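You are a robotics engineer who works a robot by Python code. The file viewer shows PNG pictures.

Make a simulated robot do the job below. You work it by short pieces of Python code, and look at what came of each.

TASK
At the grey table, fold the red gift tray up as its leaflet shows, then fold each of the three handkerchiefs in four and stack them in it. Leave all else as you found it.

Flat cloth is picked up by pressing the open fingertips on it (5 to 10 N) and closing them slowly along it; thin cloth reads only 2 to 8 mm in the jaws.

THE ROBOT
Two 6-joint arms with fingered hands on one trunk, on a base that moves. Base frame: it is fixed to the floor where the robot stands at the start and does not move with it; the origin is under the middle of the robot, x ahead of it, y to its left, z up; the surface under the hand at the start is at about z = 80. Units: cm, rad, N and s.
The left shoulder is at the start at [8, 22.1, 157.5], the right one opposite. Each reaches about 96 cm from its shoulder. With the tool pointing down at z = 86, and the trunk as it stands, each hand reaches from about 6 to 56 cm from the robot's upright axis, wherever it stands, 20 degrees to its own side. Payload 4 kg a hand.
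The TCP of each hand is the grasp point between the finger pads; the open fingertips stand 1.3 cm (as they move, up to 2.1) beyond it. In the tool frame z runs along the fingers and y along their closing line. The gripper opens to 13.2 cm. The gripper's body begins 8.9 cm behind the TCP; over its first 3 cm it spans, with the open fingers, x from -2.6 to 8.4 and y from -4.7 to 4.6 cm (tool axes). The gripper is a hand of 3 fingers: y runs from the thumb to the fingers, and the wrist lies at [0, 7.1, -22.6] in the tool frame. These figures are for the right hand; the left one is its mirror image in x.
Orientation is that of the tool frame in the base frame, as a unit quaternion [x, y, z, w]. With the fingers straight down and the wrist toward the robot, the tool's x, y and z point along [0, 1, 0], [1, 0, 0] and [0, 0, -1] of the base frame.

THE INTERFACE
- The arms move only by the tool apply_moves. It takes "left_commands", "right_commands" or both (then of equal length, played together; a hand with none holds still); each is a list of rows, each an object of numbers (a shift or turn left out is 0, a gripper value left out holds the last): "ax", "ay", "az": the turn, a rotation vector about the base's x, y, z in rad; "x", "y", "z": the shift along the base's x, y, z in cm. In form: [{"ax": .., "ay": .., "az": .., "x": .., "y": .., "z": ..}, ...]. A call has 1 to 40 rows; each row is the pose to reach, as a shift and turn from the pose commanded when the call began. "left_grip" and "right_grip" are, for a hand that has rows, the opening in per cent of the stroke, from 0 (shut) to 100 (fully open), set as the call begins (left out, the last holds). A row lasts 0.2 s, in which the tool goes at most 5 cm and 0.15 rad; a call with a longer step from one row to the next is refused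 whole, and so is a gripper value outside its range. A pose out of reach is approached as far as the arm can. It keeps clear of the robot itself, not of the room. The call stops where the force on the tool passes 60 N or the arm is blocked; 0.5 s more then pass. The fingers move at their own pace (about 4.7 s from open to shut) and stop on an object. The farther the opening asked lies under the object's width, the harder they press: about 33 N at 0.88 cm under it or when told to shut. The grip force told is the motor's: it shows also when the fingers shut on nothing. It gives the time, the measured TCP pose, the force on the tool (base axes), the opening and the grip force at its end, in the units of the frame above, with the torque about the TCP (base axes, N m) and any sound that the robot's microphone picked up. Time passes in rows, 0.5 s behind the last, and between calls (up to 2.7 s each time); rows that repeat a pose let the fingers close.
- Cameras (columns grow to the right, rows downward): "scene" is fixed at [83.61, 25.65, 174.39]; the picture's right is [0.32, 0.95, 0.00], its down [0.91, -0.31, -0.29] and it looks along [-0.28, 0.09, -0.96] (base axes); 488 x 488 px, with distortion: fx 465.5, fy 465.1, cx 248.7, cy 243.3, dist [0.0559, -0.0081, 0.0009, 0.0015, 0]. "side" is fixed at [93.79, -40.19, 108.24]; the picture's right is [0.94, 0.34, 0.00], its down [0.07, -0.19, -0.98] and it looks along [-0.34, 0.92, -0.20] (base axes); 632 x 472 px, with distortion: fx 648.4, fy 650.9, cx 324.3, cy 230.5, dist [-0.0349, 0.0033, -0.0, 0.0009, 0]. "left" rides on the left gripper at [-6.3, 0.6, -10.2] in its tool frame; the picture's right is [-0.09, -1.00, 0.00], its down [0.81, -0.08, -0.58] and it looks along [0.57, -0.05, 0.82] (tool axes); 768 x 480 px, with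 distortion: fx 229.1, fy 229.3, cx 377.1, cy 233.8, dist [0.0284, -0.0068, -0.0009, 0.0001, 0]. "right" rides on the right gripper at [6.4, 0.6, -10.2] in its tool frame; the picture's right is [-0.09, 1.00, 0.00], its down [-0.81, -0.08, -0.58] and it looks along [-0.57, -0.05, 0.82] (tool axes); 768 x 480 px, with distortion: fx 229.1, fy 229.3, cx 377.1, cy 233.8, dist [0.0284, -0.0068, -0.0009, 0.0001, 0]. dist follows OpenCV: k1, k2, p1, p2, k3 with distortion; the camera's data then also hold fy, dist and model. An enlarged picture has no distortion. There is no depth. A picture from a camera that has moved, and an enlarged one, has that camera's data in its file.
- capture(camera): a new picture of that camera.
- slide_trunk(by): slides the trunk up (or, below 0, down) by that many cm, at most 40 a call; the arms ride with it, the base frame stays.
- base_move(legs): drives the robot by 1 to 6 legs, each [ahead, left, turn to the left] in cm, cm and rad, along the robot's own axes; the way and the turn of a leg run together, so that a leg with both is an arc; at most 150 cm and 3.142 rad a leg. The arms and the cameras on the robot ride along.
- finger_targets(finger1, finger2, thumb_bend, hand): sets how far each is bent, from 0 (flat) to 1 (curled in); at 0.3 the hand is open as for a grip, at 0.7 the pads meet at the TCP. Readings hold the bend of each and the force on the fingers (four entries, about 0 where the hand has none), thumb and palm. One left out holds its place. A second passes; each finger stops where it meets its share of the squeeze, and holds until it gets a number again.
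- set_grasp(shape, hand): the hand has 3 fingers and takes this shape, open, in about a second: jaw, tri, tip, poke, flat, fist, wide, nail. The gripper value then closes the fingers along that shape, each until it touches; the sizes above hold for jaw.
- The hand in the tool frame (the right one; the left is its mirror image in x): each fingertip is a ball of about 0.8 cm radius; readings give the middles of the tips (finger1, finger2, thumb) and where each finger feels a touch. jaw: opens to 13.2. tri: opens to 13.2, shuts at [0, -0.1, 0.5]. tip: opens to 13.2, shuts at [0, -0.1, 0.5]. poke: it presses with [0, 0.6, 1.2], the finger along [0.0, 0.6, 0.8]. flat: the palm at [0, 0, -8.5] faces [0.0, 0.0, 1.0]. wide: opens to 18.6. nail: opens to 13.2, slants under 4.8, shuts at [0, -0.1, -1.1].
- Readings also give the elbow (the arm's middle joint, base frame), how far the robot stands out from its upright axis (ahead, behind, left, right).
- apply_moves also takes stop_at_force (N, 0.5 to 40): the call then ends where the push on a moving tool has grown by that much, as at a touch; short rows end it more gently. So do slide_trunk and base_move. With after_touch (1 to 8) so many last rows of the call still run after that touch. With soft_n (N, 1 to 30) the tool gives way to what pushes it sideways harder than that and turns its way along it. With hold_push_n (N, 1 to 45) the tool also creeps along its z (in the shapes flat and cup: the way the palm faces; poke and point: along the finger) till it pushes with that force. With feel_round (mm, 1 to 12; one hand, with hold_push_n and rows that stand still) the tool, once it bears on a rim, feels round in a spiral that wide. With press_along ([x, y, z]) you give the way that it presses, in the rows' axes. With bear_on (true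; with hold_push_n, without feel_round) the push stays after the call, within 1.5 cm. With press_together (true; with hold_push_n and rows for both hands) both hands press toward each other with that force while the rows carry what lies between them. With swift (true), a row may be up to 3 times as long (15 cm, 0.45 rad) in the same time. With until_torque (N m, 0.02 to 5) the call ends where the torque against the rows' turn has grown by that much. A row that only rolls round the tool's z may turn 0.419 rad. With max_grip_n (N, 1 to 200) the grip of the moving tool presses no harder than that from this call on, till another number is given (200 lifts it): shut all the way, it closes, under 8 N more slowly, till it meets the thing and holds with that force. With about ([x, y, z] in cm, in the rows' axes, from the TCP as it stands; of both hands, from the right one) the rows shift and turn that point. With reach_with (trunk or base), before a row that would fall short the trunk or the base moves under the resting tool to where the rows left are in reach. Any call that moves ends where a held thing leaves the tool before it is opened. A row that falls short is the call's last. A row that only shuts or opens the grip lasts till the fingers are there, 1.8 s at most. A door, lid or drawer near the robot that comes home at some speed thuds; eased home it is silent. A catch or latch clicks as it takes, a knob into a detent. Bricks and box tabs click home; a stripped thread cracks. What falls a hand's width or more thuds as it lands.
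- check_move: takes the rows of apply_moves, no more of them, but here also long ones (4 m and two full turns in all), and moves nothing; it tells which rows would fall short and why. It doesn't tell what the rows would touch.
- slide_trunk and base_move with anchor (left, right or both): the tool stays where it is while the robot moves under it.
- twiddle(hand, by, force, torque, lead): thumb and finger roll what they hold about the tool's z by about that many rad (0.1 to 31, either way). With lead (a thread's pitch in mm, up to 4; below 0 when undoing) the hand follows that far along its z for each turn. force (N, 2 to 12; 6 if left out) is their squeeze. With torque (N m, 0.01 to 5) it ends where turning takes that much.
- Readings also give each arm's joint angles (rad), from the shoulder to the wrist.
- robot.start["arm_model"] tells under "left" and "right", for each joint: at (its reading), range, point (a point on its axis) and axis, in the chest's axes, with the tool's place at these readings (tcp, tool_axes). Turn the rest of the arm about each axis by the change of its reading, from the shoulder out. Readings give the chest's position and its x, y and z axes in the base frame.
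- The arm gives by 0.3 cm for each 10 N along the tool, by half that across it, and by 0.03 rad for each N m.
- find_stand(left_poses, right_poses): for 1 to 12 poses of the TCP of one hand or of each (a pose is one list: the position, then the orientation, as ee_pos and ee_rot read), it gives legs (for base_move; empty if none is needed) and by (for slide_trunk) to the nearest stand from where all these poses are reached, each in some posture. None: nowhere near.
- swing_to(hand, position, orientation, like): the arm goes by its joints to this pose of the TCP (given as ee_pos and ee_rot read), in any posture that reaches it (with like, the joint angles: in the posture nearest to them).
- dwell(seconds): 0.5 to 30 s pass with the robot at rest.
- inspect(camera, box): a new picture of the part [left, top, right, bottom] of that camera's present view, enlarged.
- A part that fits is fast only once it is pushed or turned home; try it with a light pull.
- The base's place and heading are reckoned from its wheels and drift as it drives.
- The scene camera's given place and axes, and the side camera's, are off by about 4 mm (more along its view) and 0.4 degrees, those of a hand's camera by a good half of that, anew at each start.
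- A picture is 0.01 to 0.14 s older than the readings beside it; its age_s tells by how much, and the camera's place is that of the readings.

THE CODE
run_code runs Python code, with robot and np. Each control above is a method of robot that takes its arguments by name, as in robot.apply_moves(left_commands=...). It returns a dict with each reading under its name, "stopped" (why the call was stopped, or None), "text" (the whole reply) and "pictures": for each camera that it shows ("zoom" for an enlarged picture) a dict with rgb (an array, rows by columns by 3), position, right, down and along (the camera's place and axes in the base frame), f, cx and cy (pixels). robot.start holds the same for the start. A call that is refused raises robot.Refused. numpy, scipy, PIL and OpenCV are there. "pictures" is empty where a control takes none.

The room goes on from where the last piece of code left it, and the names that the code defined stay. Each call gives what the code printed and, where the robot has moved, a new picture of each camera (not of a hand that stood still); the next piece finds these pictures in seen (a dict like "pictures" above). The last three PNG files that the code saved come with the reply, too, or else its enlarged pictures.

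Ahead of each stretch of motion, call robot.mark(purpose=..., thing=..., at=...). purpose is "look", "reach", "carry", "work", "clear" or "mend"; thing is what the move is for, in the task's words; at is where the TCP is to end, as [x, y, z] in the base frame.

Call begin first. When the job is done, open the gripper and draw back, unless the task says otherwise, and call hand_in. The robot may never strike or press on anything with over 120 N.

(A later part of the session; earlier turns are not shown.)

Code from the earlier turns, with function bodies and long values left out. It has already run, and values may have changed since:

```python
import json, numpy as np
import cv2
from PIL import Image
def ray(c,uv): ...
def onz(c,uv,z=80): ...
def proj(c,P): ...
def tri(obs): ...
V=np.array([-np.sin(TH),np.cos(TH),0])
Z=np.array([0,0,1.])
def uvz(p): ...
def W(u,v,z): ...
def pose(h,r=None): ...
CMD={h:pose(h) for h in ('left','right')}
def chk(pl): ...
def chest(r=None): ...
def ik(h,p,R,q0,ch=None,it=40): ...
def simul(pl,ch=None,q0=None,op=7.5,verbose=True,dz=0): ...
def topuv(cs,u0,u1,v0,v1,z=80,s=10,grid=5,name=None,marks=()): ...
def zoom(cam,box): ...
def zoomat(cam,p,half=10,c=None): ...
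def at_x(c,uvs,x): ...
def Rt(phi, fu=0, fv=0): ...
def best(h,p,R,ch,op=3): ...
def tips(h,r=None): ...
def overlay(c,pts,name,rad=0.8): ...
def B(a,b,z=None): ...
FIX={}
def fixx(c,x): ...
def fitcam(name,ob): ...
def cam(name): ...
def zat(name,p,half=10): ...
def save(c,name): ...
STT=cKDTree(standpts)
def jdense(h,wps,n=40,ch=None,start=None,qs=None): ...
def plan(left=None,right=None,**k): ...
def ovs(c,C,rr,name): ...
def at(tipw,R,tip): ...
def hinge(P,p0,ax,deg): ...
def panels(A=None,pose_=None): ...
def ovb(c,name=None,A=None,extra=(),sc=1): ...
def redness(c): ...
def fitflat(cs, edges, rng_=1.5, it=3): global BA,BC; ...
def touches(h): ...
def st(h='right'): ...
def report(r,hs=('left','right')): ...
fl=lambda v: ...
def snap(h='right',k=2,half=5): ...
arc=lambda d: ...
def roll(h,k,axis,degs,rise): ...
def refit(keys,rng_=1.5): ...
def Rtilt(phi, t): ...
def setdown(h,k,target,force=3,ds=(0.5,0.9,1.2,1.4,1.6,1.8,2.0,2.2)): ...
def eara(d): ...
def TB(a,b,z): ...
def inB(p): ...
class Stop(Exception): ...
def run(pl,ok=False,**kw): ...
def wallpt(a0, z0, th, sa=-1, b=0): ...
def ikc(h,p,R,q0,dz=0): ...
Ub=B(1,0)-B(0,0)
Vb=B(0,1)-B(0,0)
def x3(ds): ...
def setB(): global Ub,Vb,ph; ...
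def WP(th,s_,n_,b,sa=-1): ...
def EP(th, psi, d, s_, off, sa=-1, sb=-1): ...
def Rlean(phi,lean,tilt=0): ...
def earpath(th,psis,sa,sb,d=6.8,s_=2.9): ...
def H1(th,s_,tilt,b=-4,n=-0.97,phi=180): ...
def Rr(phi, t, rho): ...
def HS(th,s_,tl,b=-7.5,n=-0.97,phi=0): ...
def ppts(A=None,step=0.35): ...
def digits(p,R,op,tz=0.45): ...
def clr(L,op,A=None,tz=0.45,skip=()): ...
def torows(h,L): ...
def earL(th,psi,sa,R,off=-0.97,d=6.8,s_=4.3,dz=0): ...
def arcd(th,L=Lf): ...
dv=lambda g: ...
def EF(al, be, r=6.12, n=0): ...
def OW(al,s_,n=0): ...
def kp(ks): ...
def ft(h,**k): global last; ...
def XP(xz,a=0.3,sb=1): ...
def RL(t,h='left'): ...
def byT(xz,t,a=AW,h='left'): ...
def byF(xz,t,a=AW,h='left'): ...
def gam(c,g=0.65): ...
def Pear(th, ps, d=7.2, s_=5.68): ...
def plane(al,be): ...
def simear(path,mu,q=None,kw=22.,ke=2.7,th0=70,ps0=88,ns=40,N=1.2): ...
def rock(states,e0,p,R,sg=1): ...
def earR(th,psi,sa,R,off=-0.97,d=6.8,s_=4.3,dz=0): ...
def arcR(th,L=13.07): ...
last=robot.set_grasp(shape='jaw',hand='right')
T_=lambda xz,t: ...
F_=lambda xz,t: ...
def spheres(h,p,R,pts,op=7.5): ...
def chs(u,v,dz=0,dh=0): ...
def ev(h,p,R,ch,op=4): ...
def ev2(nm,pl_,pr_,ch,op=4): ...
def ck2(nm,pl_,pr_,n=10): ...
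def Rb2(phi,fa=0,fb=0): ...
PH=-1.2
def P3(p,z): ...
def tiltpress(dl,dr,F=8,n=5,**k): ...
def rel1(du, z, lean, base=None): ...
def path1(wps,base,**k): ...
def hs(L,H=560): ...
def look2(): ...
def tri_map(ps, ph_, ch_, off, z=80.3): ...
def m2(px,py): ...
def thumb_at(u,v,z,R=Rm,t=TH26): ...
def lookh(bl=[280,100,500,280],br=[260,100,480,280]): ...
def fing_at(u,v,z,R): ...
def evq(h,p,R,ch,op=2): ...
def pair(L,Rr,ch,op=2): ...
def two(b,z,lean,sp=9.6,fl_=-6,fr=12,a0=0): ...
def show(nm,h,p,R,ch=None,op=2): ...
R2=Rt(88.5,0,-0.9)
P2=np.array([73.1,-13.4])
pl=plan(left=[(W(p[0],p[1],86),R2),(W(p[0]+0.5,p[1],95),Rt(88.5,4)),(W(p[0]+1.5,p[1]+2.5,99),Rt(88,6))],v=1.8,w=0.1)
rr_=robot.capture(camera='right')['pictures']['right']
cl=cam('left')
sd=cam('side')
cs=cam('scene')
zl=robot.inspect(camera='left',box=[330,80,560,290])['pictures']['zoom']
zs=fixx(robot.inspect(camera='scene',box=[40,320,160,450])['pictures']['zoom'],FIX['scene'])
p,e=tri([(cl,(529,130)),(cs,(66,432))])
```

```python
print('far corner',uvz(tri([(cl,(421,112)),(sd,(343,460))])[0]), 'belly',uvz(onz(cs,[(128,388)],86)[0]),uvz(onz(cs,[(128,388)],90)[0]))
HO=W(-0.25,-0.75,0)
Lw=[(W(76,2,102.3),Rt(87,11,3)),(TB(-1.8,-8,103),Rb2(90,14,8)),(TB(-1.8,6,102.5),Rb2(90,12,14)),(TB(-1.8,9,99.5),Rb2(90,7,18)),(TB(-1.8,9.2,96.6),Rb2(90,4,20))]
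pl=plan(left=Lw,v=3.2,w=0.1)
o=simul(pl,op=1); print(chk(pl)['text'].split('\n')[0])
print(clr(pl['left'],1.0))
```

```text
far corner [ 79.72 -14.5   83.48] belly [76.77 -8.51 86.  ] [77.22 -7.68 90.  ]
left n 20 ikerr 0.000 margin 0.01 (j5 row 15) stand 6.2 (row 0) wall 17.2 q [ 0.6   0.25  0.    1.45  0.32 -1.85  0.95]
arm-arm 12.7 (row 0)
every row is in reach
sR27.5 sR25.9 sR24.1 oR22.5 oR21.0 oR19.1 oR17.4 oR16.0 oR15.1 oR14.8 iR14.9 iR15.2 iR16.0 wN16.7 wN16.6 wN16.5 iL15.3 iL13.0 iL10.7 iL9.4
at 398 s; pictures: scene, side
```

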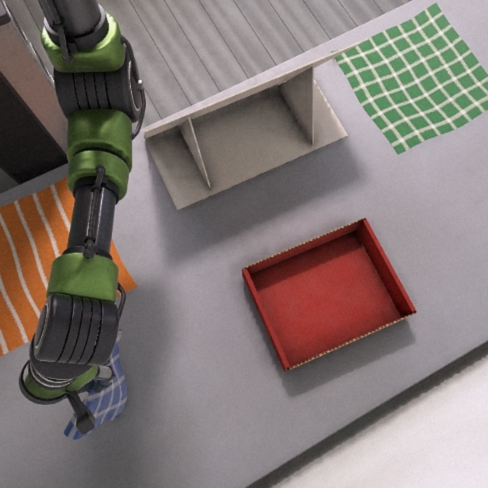

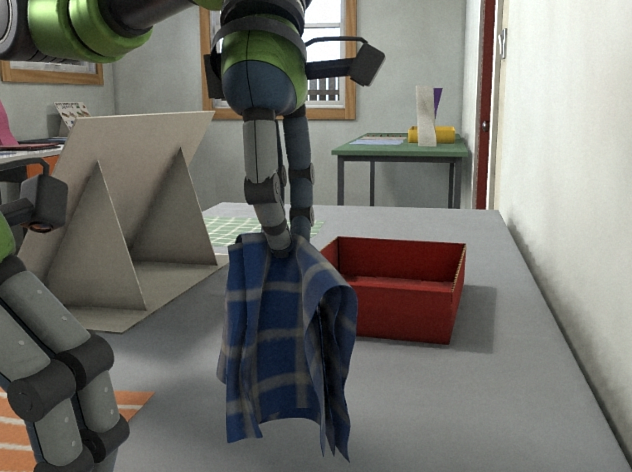

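```python
def show2(nm,h,p,R,ch=None,op=2,q0=None):
    ch=ch or chest(); sg=1 if h=='left' else -1
    if q0 is None: return show(nm,h,p,R,ch,op)
    q,e,mg,pts=ik(h,p,R,q0,ch); C,rr=spheres(h,p,R,pts,op); print('  %s e%.3f j4 %.2f mg %.2f(j%d) cl %.1f'%(nm,e,q[3],mg.min(),mg.argmin(),(STT.query(C)[0]-rr).min()),q.round(2)); return q
for b,z,l,fa in ((-12,103,0,0),(-12,103,0,12),(0,103,10,10),(9,103,10,10),(9,97,20,0),(5,93,30,0),(0,88,30,0),(-3.5,83.2,30,0),(-3.5,83.2,20,0),(-3.5,83.2,30,-8)):
    a=show('phi-90 b%g z%g l%g fa%g'%(b,z,l,fa),'left',TB(1.8,b,z),Rb2(-90,fa,l)); print('      ',a['q'].round(2))
for vs,dz in ((10,0),(18,0),(24,0),(24,-4),(30,0)):
    print('stand',vs,dz)
    for b,z,l,fa in ((-9,103,-10,10),(-9,97,-20,0),(0,88,-30,0),(3.5,83.2,-30,0)):
        show('phi90 b%g z%g l%g fa%g'%(b,z,l,fa),'left',TB(-1.8,b,z),Rb2(90,fa,l),chs(28,vs,dz))
```

```text
phi-90 b-12 z103 l0 fa0 e0.000 j4 1.77 mg 0.21(j5) cl 6.6
       [-0.    0.13  0.    1.77 -0.7  -1.8  -1.82]
  phi-90 b-12 z103 l0 fa12 e0.000 j4 1.90 mg 0.37(j5) cl 6.1
       [ 0.01  0.01  0.    1.9  -0.66 -1.64 -1.7 ]
  phi-90 b0 z103 l10 fa10 e0.000 j4 1.80 mg 0.56(j5) cl 6.2
       [ 0.21  0.06  0.    1.8  -0.76 -1.44 -1.85]
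  phi-90 b9 z103 l10 fa10 e0.000 j4 1.69 mg 0.71(j5) cl 6.8
       [ 0.41  0.16  0.    1.69 -0.68 -1.3  -1.98]
  phi-90 b9 z97 l20 fa0 e0.000 j4 1.40 mg 0.73(j5) cl 7.5
       [ 0.3   0.2   0.    1.4  -0.99 -1.28 -1.78]
  phi-90 b5 z93 l30 fa0 e0.000 j4 1.24 mg 0.69(j5) cl 6.9
       [ 0.15  0.17  0.    1.24 -1.23 -1.32 -1.48]
  phi-90 b0 z88 l30 fa0 e0.000 j4 1.04 mg 0.64(j5) cl 7.2
       [ 0.04  0.2   0.    1.04 -1.25 -1.37 -1.28]
  phi-90 b-3.5 z83.2 l30 fa0 e0.000 j4 0.75 mg 0.63(j5) cl 9.3
       [-0.05  0.3   0.    0.75 -1.26 -1.38 -1.06]
  phi-90 b-3.5 z83.2 l20 fa0 e0.000 j4 0.93 mg 0.71(j5) cl 7.9
       [ 0.03  0.24  0.    0.93 -1.09 -1.3  -1.24]
  phi-90 b-3.5 z83.2 l30 fa-8 e0.000 j4 0.43 mg 0.39(j3) cl 15.4
       [-0.05  0.48  0.    0.43 -1.23 -1.43 -1.03]
stand 10 0
  phi90 b-9 z103 l-10 fa10 e0.000 j4 1.89 mg 0.28(j5) cl 6.1
  phi90 b-9 z97 l-20 fa0 e0.000 j4 1.54 mg 0.23(j5) cl 5.6
  phi90 b0 z88 l-30 fa0 e0.000 j4 0.89 mg 0.17(j5) cl 8.5
  phi90 b3.5 z83.2 l-30 fa0 e0.027 j4 0.13 mg 0.10(j3) cl 13.3
stand 18 0
  phi90 b-9 z103 l-10 fa10 e0.000 j4 1.88 mg 0.44(j5) cl 6.1
  phi90 b-9 z97 l-20 fa0 e0.000 j4 1.55 mg 0.40(j5) cl 5.5
  phi90 b0 z88 l-30 fa0 e0.000 j4 1.01 mg 0.30(j5) cl 6.6
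  phi90 b3.5 z83.2 l-30 fa0 e0.000 j4 0.57 mg 0.36(j5) cl 10.5
stand 24 0
  phi90 b-9 z103 l-10 fa10 e0.000 j4 1.84 mg 0.55(j5) cl 6.2
  phi90 b-9 z97 l-20 fa0 e0.000 j4 1.52 mg 0.52(j5) cl 5.7
  phi90 b0 z88 l-30 fa0 e0.000 j4 1.05 mg 0.42(j5) cl 5.9
  phi90 b3.5 z83.2 l-30 fa0 e0.000 j4 0.68 mg 0.44(j5) cl 8.7
stand 24 -4
  phi90 b-9 z103 l-10 fa10 e0.000 j4 1.93 mg 0.46(j5) cl 2.8
  phi90 b-9 z97 l-20 fa0 e0.000 j4 1.64 mg 0.46(j5) cl 2.2
  phi90 b0 z88 l-30 fa0 e0.000 j4 1.23 mg 0.36(j5) cl 1.8
  phi90 b3.5 z83.2 l-30 fa0 e0.000 j4 0.97 mg 0.36(j5) cl 3.4
stand 30 0
  phi90 b-9 z103 l-10 fa10 e0.000 j4 1.77 mg 0.65(j5) cl 6.5
  phi90 b-9 z97 l-20 fa0 e0.000 j4 1.47 mg 0.64(j5) cl 6.2
  phi90 b0 z88 l-30 fa0 e0.000 j4 1.05 mg 0.54(j5) cl 5.7
  phi90 b3.5 z83.2 l-30 fa0 e0.000 j4 0.72 mg 0.55(j5) cl 8.0
at 398 s; pictures: none, as the robot has not moved
```

```python
Lw=[(W(75.5,-6,99),Rt(50,22)),(W(76.5,0,99.5),Rt(5,33)),(W(77.5,7,101.5),Rt(-40,26)),(W(78.5,15,103),Rt(-68,14,3)),(TB(1.5,-6,103),Rb2(-70,9,7)),(TB(1.5,5.5,102),Rb2(-70,5,10)),(TB(1.5,7.5,99),Rb2(-70,1,12)),(TB(1.5,9.6,96.6),Rb2(-70,0,14))]
pl=plan(left=Lw,v=3.0,w=0.14)
o=simul(pl,op=1); print(chk(pl)['text'].split('\n')[0]); print(o['left'][1][:,1].round(2))
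print([uvz(p).round(1).tolist() for p,R in pl['left']])
```

```text
left n 32 ikerr 0.000 margin -0.08 (j5 row 16) stand 6.2 (row 10) wall 15.7 q [ 0.35  0.29  0.    1.31 -0.91 -1.49 -1.56]
arm-arm 11.8 (row 0)
left hand would fall short: row 15, 16, 17, 18, 19, 20, 21, 22, 23, 24, 25, 26 (row 15: joint 5 at its end (1 is at the shoulder); short by 1.3 cm and 0.14 rad; another posture of the arm reaches the last pose; with reach_with the robot looks for a place from which the rows are in reach)
[ 0.58  0.54  0.49  0.44  0.39  0.35  0.28  0.23  0.18  0.14  0.12  0.09  0.03 -0.02 -0.06 -0.08 -0.08 -0.07 -0.07 -0.04 -0.    0.05  0.1   0.15  0.21  0.26
  0.3   0.35  0.4   0.44  0.49  0.52]
[[74.6, -10.5, 98.7], [74.8, -9.7, 98.8], [75.0, -8.7, 98.8], [75.2, -7.8, 98.9], [75.3, -6.8, 98.9], [75.5, -5.9, 99.0], [75.7, -4.9, 99.1], [75.9, -3.8, 99.2], [76.0, -2.8, 99.3], [76.2, -1.8, 99.4], [76.4, -0.8, 99.4], [76.5, 0.3, 99.6], [76.7, 1.5, 99.9], [76.9, 2.7, 100.3], [77.1, 4.0, 100.6], [77.2, 5.2, 101.0], [77.4, 6.4, 101.3], [77.6, 8.0, 101.7], [77.9, 10.0, 102.1], [78.1, 12.0, 102.4], [78.4, 14.0, 102.8], [78.7, 16.5, 103.0], [79.0, 19.4, 103.0], [79.3, 22.4, 103.0], [79.6, 25.3, 103.0], [80.0, 28.3, 102.8], [80.2, 31.2, 102.5], [80.5, 34.1, 102.3], [80.8, 36.8, 101.6], [81.0, 38.7, 99.6], [81.2, 40.3, 97.6], [81.2, 41.1, 96.6]]
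at 398 s; pictures: scene, side
```

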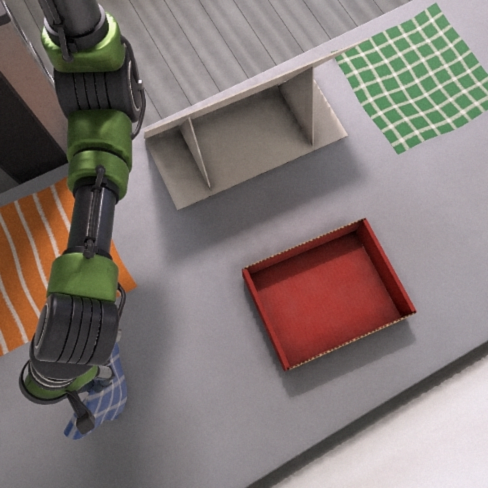

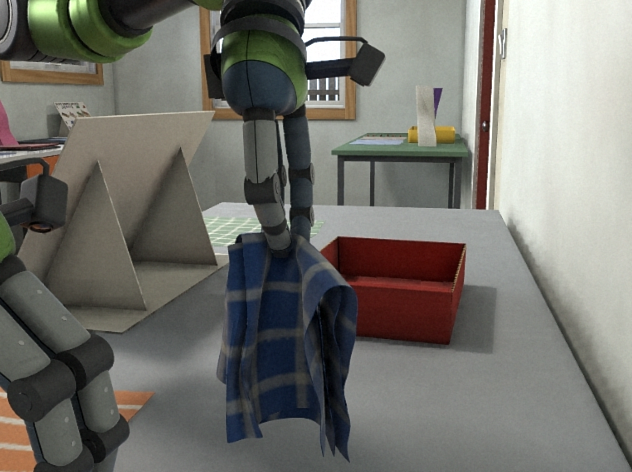

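```python
Lw=[(W(77,-7,98.3),Rt(50,18)),(W(79.5,-2,98),Rt(5,30)),(W(80.5,5,99.3),Rt(-40,29,3)),(W(80.8,14.5,102.7),Rt(-70,20,8)),(TB(1.5,-6,103),Rb2(-70,11,10)),(TB(1.5,5.5,102),Rb2(-70,5,11)),(TB(1.5,7.5,99),Rb2(-70,1,12)),(TB(1.5,9.6,96.6),Rb2(-70,0,14))]
pl=plan(left=Lw,v=3.0,w=0.14)
o=simul(pl,op=1); t=chk(pl)['text'].split('\n')[0]; print(t); print(o['left'][1][:,1].round(2))
assert t.startswith('every')
robot.mark(purpose='carry',thing='blue handkerchief',at=pl['left'][-1][0].tolist())
r=run(pl,ok=True)
def look3():
    sd=robot.inspect(camera='side',box=[260,150,500,360])['pictures']['zoom']; sc=robot.inspect(camera='scene',box=[230,200,430,390])['pictures']['zoom']
    Image.fromarray(hs([sd['rgb'],sc['rgb']],600)).save('z.png')
look3(); ovb(cam('left'),'ov.png',sc=1.5);
```

```text
left n 33 ikerr 0.000 margin -0.01 (j5 row 15) stand 6.1 (row 24) wall 15.7 q [ 0.35  0.29  0.    1.31 -0.91 -1.49 -1.56]
arm-arm 11.8 (row 0)
every row is in reach
[ 0.58  0.53  0.47  0.42  0.36  0.31  0.25  0.2   0.17  0.14  0.12  0.1   0.05  0.02 -0.   -0.01  0.    0.02  0.02  0.03  0.07  0.12  0.15  0.18  0.22  0.25
  0.29  0.33  0.36  0.4   0.44  0.49  0.52]
t 405.6 stopped: 
left uvz [81.32 41.23 96.57] F(uvz) [-2.02 -1.67 -0.2 ] open 0.0 gf 14.4 ff [0.1, 0.0, 0.0, 0.1, 0.1, 0.0] dev [ 0.07  0.09 -0.03]
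   stops so far : 1, the hardest at 71 N
at 406 s; pictures: scene, left, side, z.png, ov.png
```

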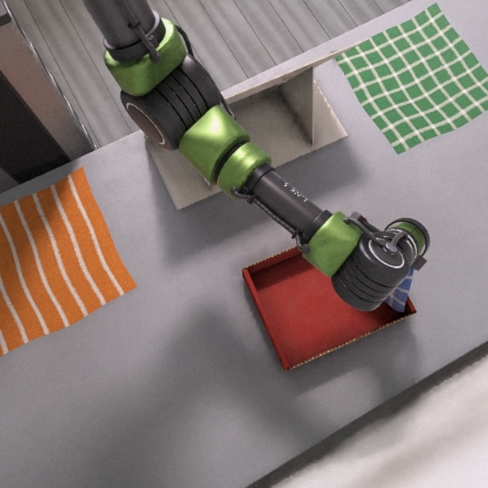

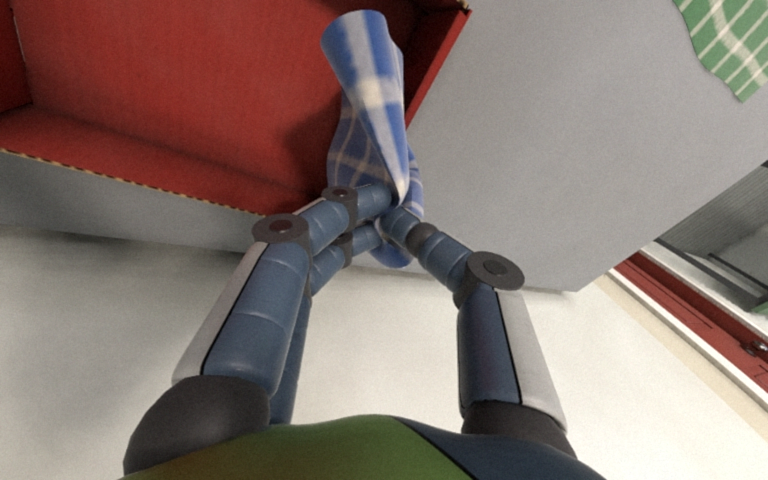

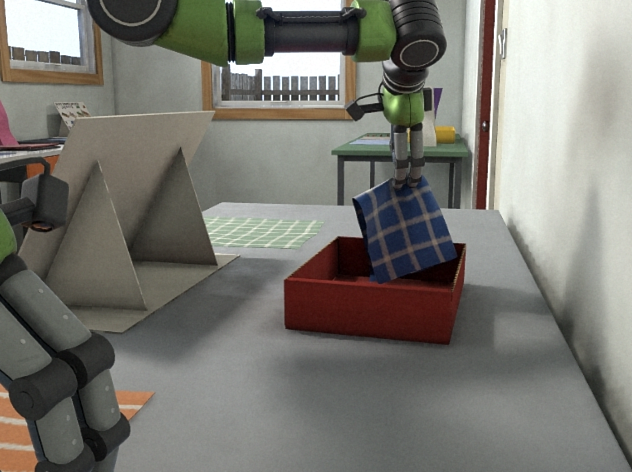

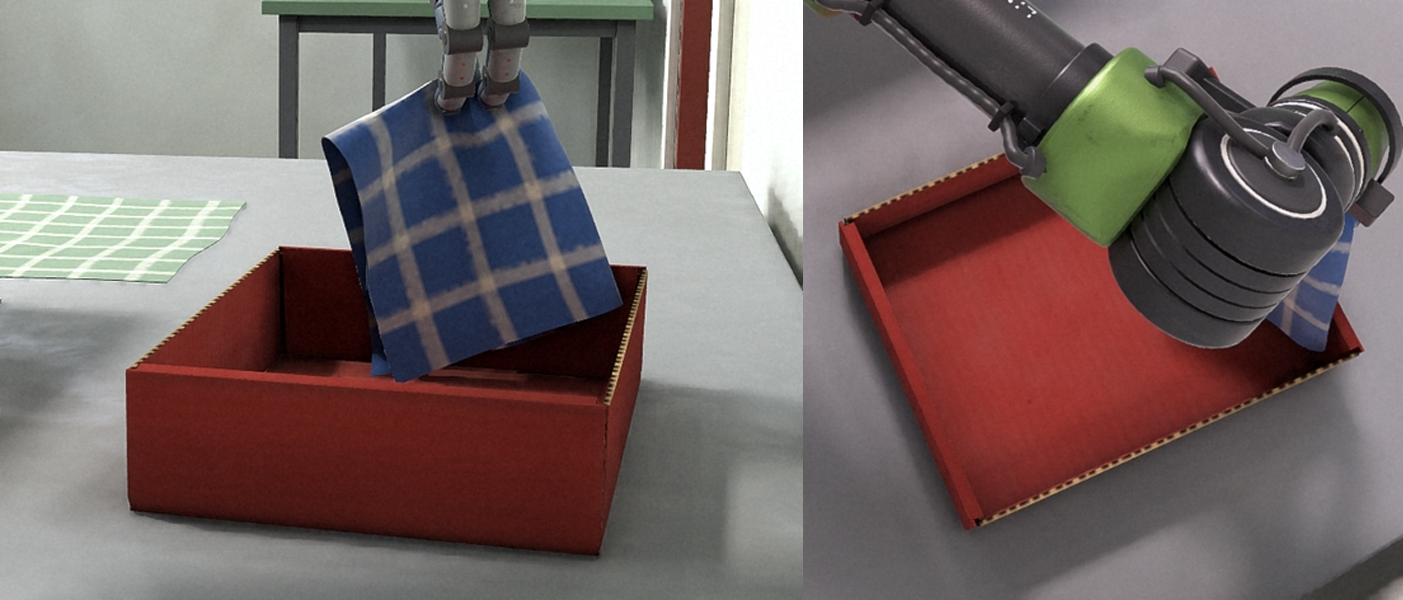

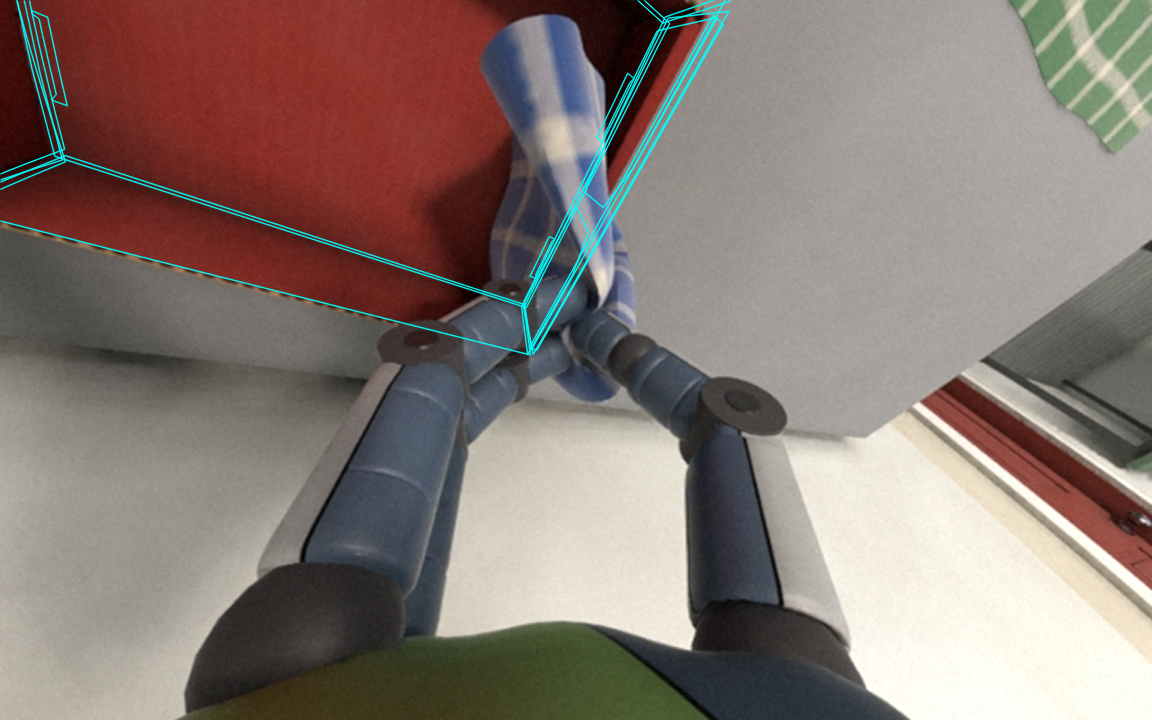

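```python
sd=cam('side'); cl=cam('left'); cs=cam('scene')
def abz(p): return inB(np.array(p)-HO).round(1)
print('TCP',abz(CMD['left'][0]), 'fingers px',[proj(sd,t[None]).round(0).tolist() for t in tips('left')])
for nm,P in (('near-right top',TB(-10.2,-14,86.7)),('far-right top',TB(10.2,-14,86.7)),('far-left top',TB(10.2,14,86.7))): print(nm,proj(sd,P[None]).round(0))
o_=np.array(sd['position'])
for nm,px in (('low corner',(382,282)),('gusset corner',(457,257)),('crest free end',(353,198)),('crest gusset end',(425,177))):
    d=ray(sd,[px])[0]; print(nm,[abz(o_+d*(v-o_@V)/(d@V)).tolist() for v in (36,39,42)])
print('crest free end',abz(tri([(sd,(353,198)),(cl,(355,12))])[0]),'gusset corner',abz(tri([(sd,(457,257)),(cs,(403,311))])[0]))
```

```text
TCP [ 1.7 10.4 96.6] fingers px [[[397.0, 184.0]], [[413.0, 184.0]], [[403.0, 180.0]]]
near-right top [[279. 282.]]
far-right top [[447. 294.]]
far-left top [[463. 242.]]
low corner [[-0.5, 5.0, 82.2], [-1.0, 7.9, 81.4], [-1.6, 10.9, 80.5]]
gusset corner [[10.1, 6.1, 86.4], [9.9, 9.1, 85.7], [9.8, 12.1, 84.9]]
crest free end [[-4.8, 4.6, 94.6], [-5.5, 7.5, 94.1], [-6.2, 10.4, 93.7]]
crest gusset end [[5.4, 5.6, 97.8], [5.0, 8.6, 97.4], [4.7, 11.5, 97.1]]
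crest free end [-5.1  6.5 94.3] gusset corner [ 9.6 13.3 84.6]
at 406 s; pictures: none, as the robot has not moved
```

```python
Ph=W(83.27,-26.44,95.24); Rh=Rt(PH,26)
def tool_of(px,x):
    d=ray(sd,[px])[0]; t=(x-(o_-Ph)@Rh[:,0])/(d@Rh[:,0]); return ((o_+d*t-Ph)@Rh).round(1)
for nm,px,x in (('f big',(413,285),-2.2),('f big outer',(431,285),-2.2),('f distal',(411,355),-2.1),('f tip',(393,390),-1.2),('f knuckle',(358,187),-2.0),('t mid',(270,339),-1.1),('t mid outer',(251,339),-1.1),('t dist',(333,365),0),('t tip',(368,382),0),('t base',(252,245),0),('body f',(372,150),0),('body t',(192,200),0)):
    print(nm,tool_of(px,x))
```

```text
f big [-2.2  4.1 -4.1]
f big outer [-2.2  4.8 -3.7]
f distal [-2.1  2.6 -1.2]
f tip [-1.2  0.9  0.4]
f knuckle [-2.   3.8 -8.9]
t mid [-1.1 -3.4 -4.2]
t mid outer [-1.1 -4.3 -4.6]
t dist [ 0.  -1.6 -1.5]
t tip [ 0.  -0.4 -0. ]
t base [ 0.  -2.4 -8.5]
body f [  0.    4.8 -10. ]
body t [ -0.   -4.  -11.8]
at 406 s; pictures: none, as the robot has not moved
```

```python
def Rl(l,phi=-80,fa=0): return Rb2(phi,fa,l)
Lw=[(TB(-2.6,10.6,96.6),Rl(14)),(TB(-2.9,9.6,95.7),Rl(16)),(TB(-1.8,7.0,94.9),Rl(20)),(TB(-0.6,3.4,93.0),Rl(25)),(TB(0.6,-0.2,89.3),Rl(28)),(TB(1.3,-2.4,85.8),Rl(28)),(TB(1.8,-3.8,83.3),Rl(28))]
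pl=plan(left=Lw,v=1.5,w=0.1,rnd=1.0)
o=simul(pl,op=1); t=chk(pl)['text'].split('\n')[0]; print(t)
assert t.startswith('every')
robot.mark(purpose='carry',thing='blue handkerchief',at=pl['left'][-1][0].tolist())
r=run(pl,ok=True); look3()
```

```text
left n 19 ikerr 0.000 margin 0.53 (j5 row 13) stand 6.0 (row 8) wall 16.4 q [-0.04  0.32  0.    0.74 -1.17 -1.45 -0.95]
arm-arm 31.3 (row 12)
every row is in reach
t 410.3 stopped: 
left uvz [80.24 27.79 83.35] F(uvz) [-2.55 -1.78 -0.3 ] open 0.0 gf 14.9 ff [0.0, 0.1, 0.0, 0.0, 0.0, 0.0] dev [0.03 0.02 0.05]
   stops so far : 1, the hardest at 71 N
at 410 s; pictures: scene, left, side, z.png
```

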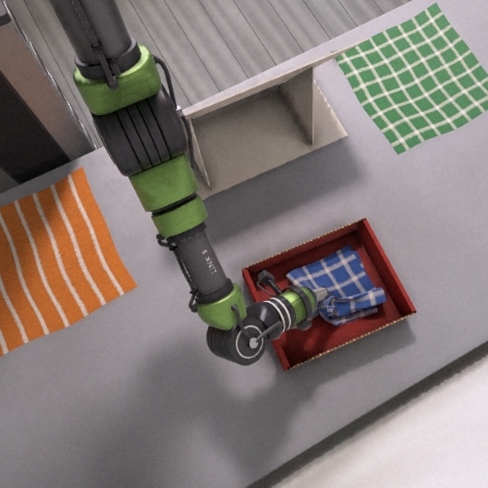

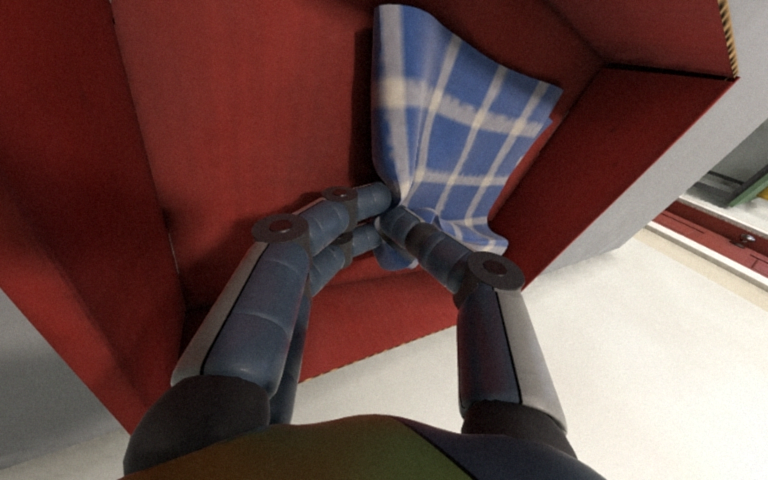

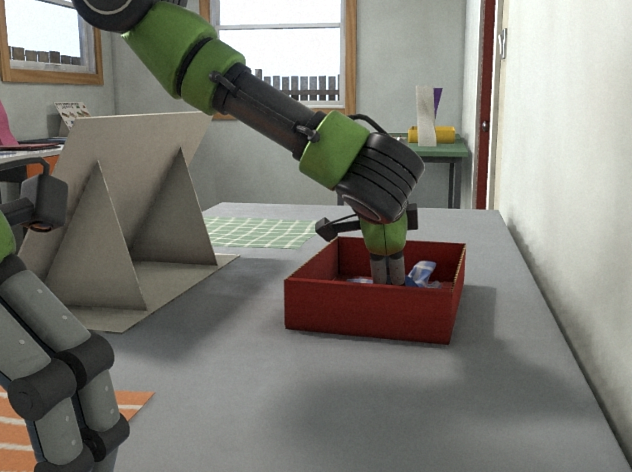

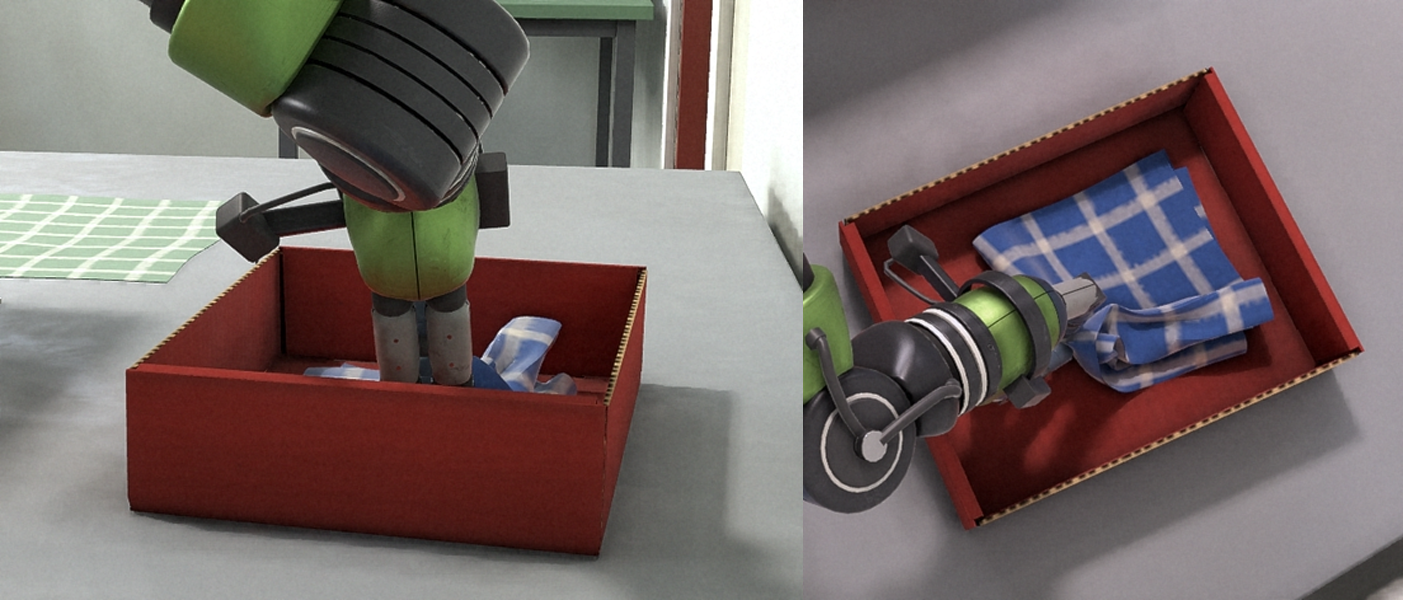

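```python
def topab(c,z=80.5,s=30,name=None,a=(-13,13),b=(-16,16),hand=False,marks=()):
    H=int((a[1]-a[0])*s);Wd=int((b[1]-b[0])*s)
    X,Y=np.meshgrid(a[1]-(np.arange(H)+.5)/s,b[1]-(np.arange(Wd)+.5)/s,indexing='ij')
    Pw=(TB(0,0,z) if hand else B(0,0,z))+X.reshape(-1,1)*Ub+Y.reshape(-1,1)*Vb
    uv=proj(c,Pw).astype(np.float32).reshape(H,Wd,2); im=cv2.remap(c['rgb'],uv[...,0],uv[...,1],cv2.INTER_CUBIC)
    im=(255*(im/255.)**0.8).astype(np.uint8)
    for x in range(int(a[0])//2*2+2,int(a[1]),2):
        r_=int((a[1]-x)*s); cv2.putText(im,'%d'%x,(2,r_+4),0,0.4,(255,255,0),1)
        for y in range(int(b[0])//2*2+2,int(b[1]),2): cv2.drawMarker(im,(int((b[1]-y)*s),r_),(255,255,0),cv2.MARKER_CROSS,4,1)
    for y in range(int(b[0])//2*2+2,int(b[1]),2): cv2.putText(im,'%d'%y,(int((b[1]-y)*s)-6,12),0,0.4,(255,255,0),1)
    for m in marks: cv2.circle(im,(int((b[1]-m[1])*s),int((a[1]-m[0])*s)),4,(0,255,255),1)
    if name: Image.fromarray(im).save(name)
    return im
def ztray(): return fixx(robot.inspect(camera='scene',box=[255,220,405,355])['pictures']['zoom'],FIX['scene'])
topab(ztray(),name='t1.png',s=34)
zl=robot.inspect(camera='left',box=[350,60,600,290])['pictures']['zoom']; zs=robot.inspect(camera='side',box=[370,235,470,300])['pictures']['zoom']
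Image.fromarray(hs([zl['rgb'],zs['rgb']],500)).save('z.png')
```

```text
at 410 s; pictures: t1.png, z.png
```

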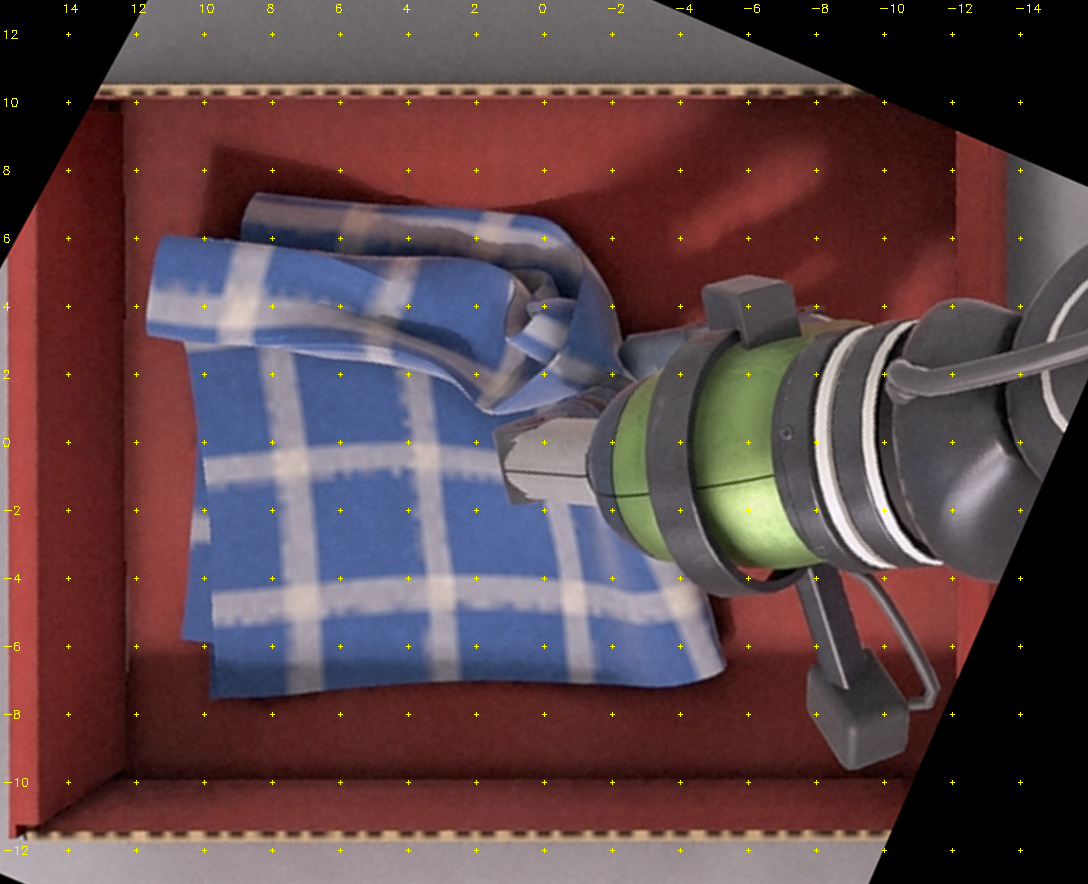

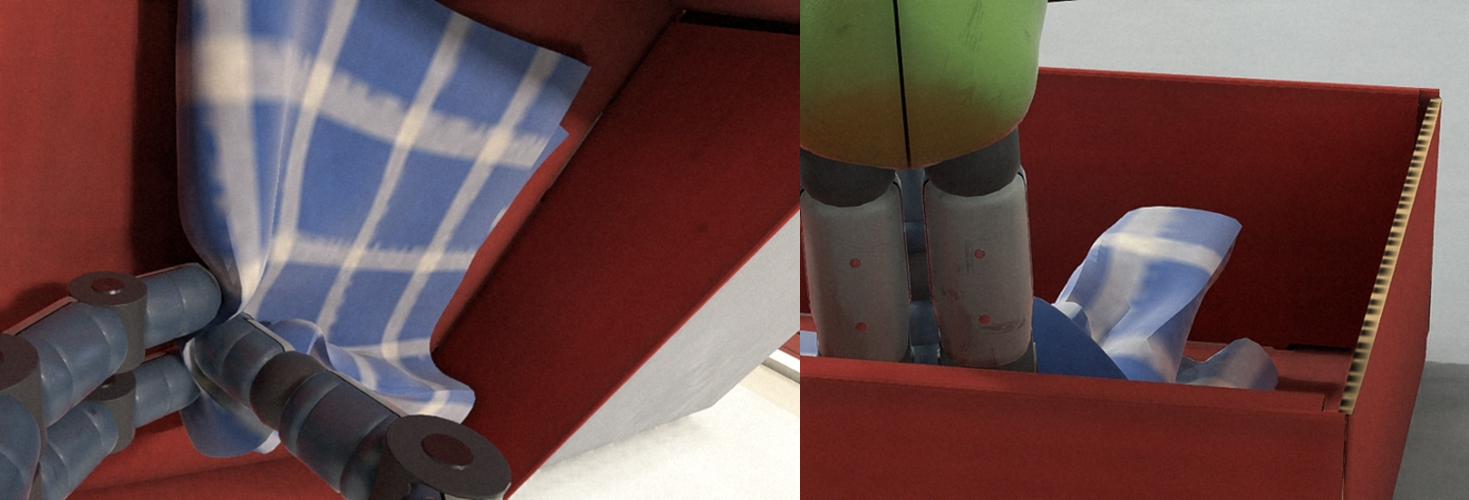

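```python
p,R=CMD['left']
L=[(p,R)]*4+plan(left=[(TB(1.6,-4.2,85.5),Rl(22)),(TB(1.0,-5.5,90),Rl(14))],v=1.6)['left']
pl={'left':L}; o=simul(pl,op=2)
robot.mark(purpose='clear',thing='blue handkerchief',at=L[-1][0].tolist())
r=run(pl,ok=True,left_grip=16)
topab(ztray(),name='t1.png',s=34)
zl=robot.inspect(camera='left',box=[350,40,620,290])['pictures']['zoom']; zs=robot.inspect(camera='side',box=[330,225,470,305])['pictures']['zoom']
Image.fromarray(hs([zl['rgb'],zs['rgb']],500)).save('z.png')
```

```text
left n 10 ikerr 0.000 margin 0.47 (j5 row 9) stand 6.5 (row 9) wall 18.3 q [ 0.03  0.15  0.    1.3  -0.92 -1.54 -1.38]
arm-arm 30.8 (row 9)
t 413.4 stopped: 
left uvz [79.24 26.1  89.97] F(uvz) [-1.73 -1.72 -0.8 ] open 2.36 gf 0.1 ff [0.0, 0.0, 0.0, 0.0, 0.0, 0.0] dev [ 0.01 -0.07 -0.03]
   stops so far : 1, the hardest at 71 N
at 413 s; pictures: scene, left, side, t1.png, z.png
```

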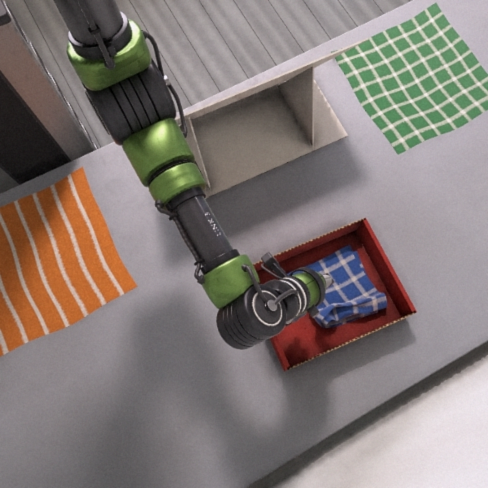

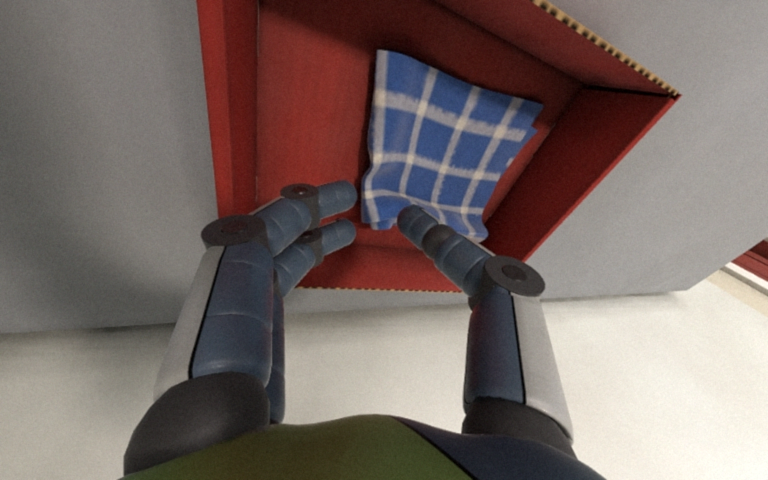

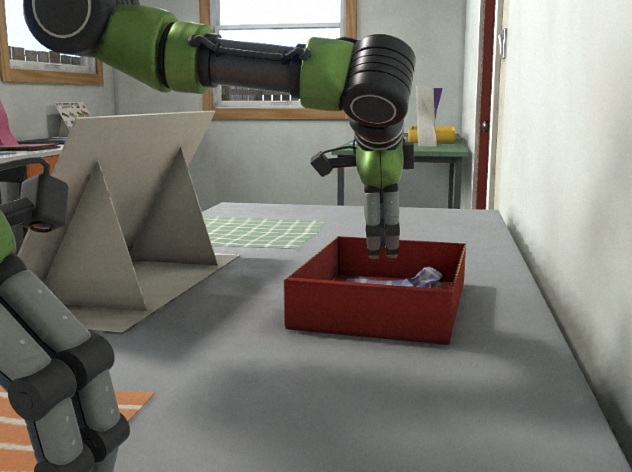

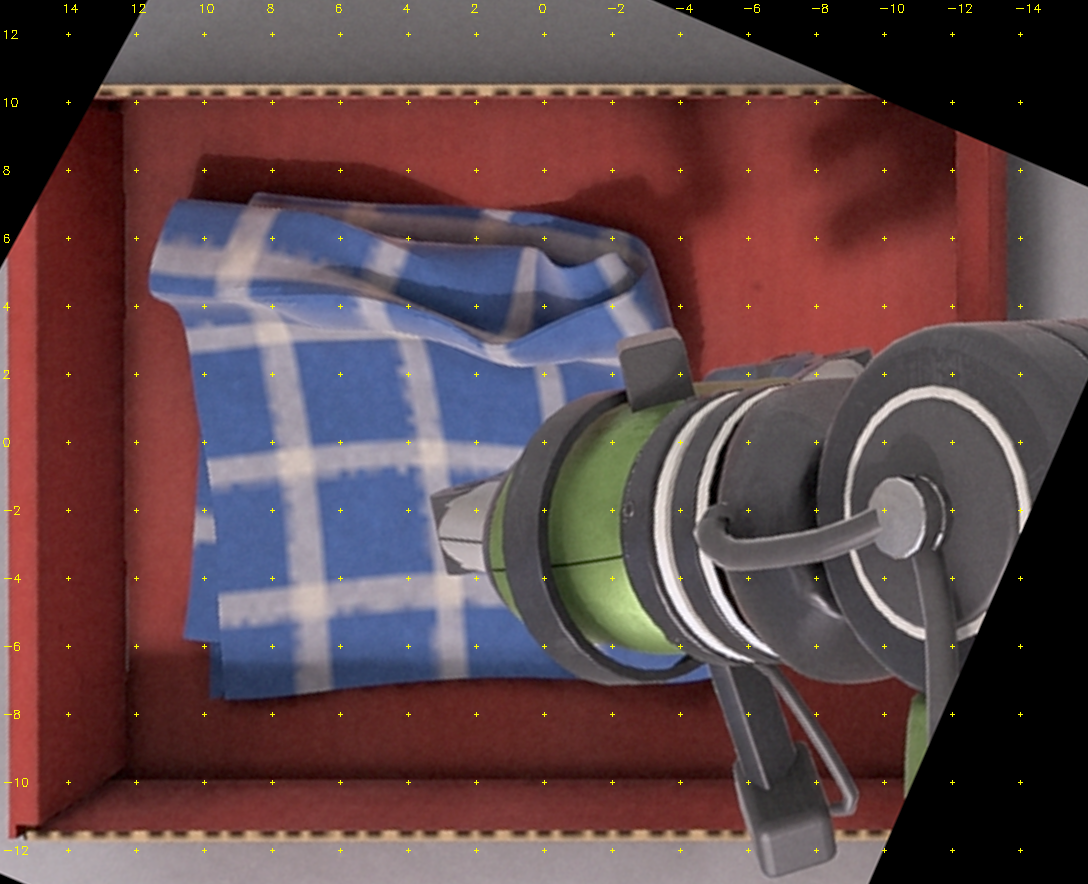

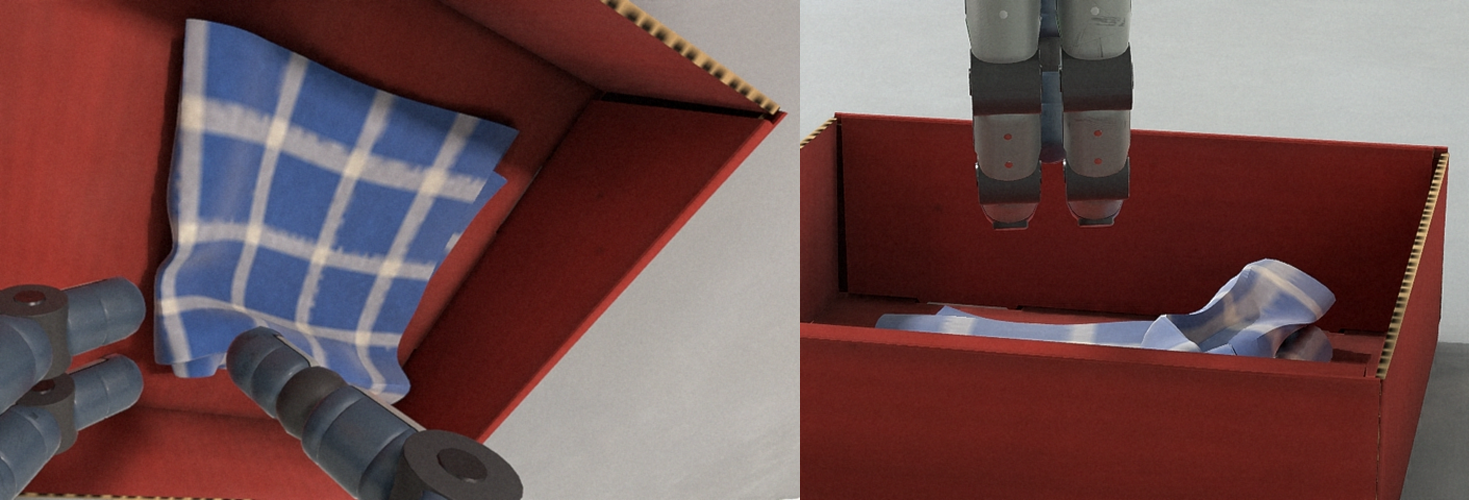

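```python
Rp=Rb2(-90,4,0.8)
pl=plan(left=[(TB(3.4,1.5,88),Rb2(-87,4,5)),(TB(4.4,3.6,85.6),Rp),(TB(5.2,3.8,82.6),Rp)],v=2.0,w=0.1)
o=simul(pl,op=4.5); t=chk({'left':pl['left']+[(TB(5.2,3.8,81.6),Rp)]})['text'].split('\n')[0]; print(t); print(clr(pl['left'],4.3))
assert t.startswith('every')
robot.mark(purpose='work',thing='blue handkerchief',at=TB(5.2,3.8,81.9).tolist())
r=run(pl,left_grip=50)
r=run({'left':[(TB(5.2,3.8,82.3),Rp)]+[(TB(5.2,3.8,82.1),Rp)]*5},hold_push_n=5); st('left')
p=pose('left')[0]
pl=plan(left=[(p+3*Z,Rp),(TB(2,0,92),Rb2(-80,8,3))],v=2.4)
robot.mark(purpose='clear',thing='blue handkerchief',at=pl['left'][-1][0].tolist())
r=run(pl); CMD['left']=pose('left')
topab(ztray(),name='t1.png',s=34)
zl=robot.inspect(camera='left',box=[250,40,560,290])['pictures']['zoom']; zs=robot.inspect(camera='side',box=[330,225,470,305])['pictures']['zoom']
Image.fromarray(hs([zl['rgb'],zs['rgb']],500)).save('z.png')
```

```text
left n 9 ikerr 0.000 margin 0.50 (j5 row 0) stand 6.6 (row 0) wall 14.8 q [ 0.32  0.38  0.    0.8  -0.76 -0.99 -1.55]
arm-arm 31.1 (row 0)
every row is in reach
iR3.1 iR3.9 sR5.1 wF5.0 wF4.5 sL3.6 sL2.4 floor1.7 floor0.8
t 415.7 stopped: 
left uvz [84.33 34.99 82.67] F(uvz) [-1.36 -0.77  0.7 ] open 6.56 gf 0.1 ff [0.0, 0.0, 0.0, 0.1, 0.0, 0.0] dev [-0.02 -0.    0.07]
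   stops so far : 1, the hardest at 71 N
t 417.4 stopped: 
left uvz [84.38 34.95 82.05] F(uvz) [-1.42 -2.29  4.7 ] open 6.58 gf 0.1 ff [0.1, 0.1, 0.0, 0.0, 0.0, 0.1] dev [0. 0. 0.]
   stops so far : 1, the hardest at 71 N
   tips [[82.92, 30.97, 81.45], [85.32, 30.73, 81.72], [84.73, 39.08, 81.63]] touch [] other F [ 0.3  -0.05  1.4 ]
t 419.4 stopped: 
left uvz [80.75 31.52 91.87] F(uvz) [-1.02 -1.14 -0.5 ] open 6.56 gf 0.0 ff [0.1, 0.0, 0.1, 0.1, 0.0, 0.0] dev [-0.03 -0.02 -0.13]
   stops so far : 1, the hardest at 71 N
at 419 s; pictures: scene, left, side, t1.png, z.png
```

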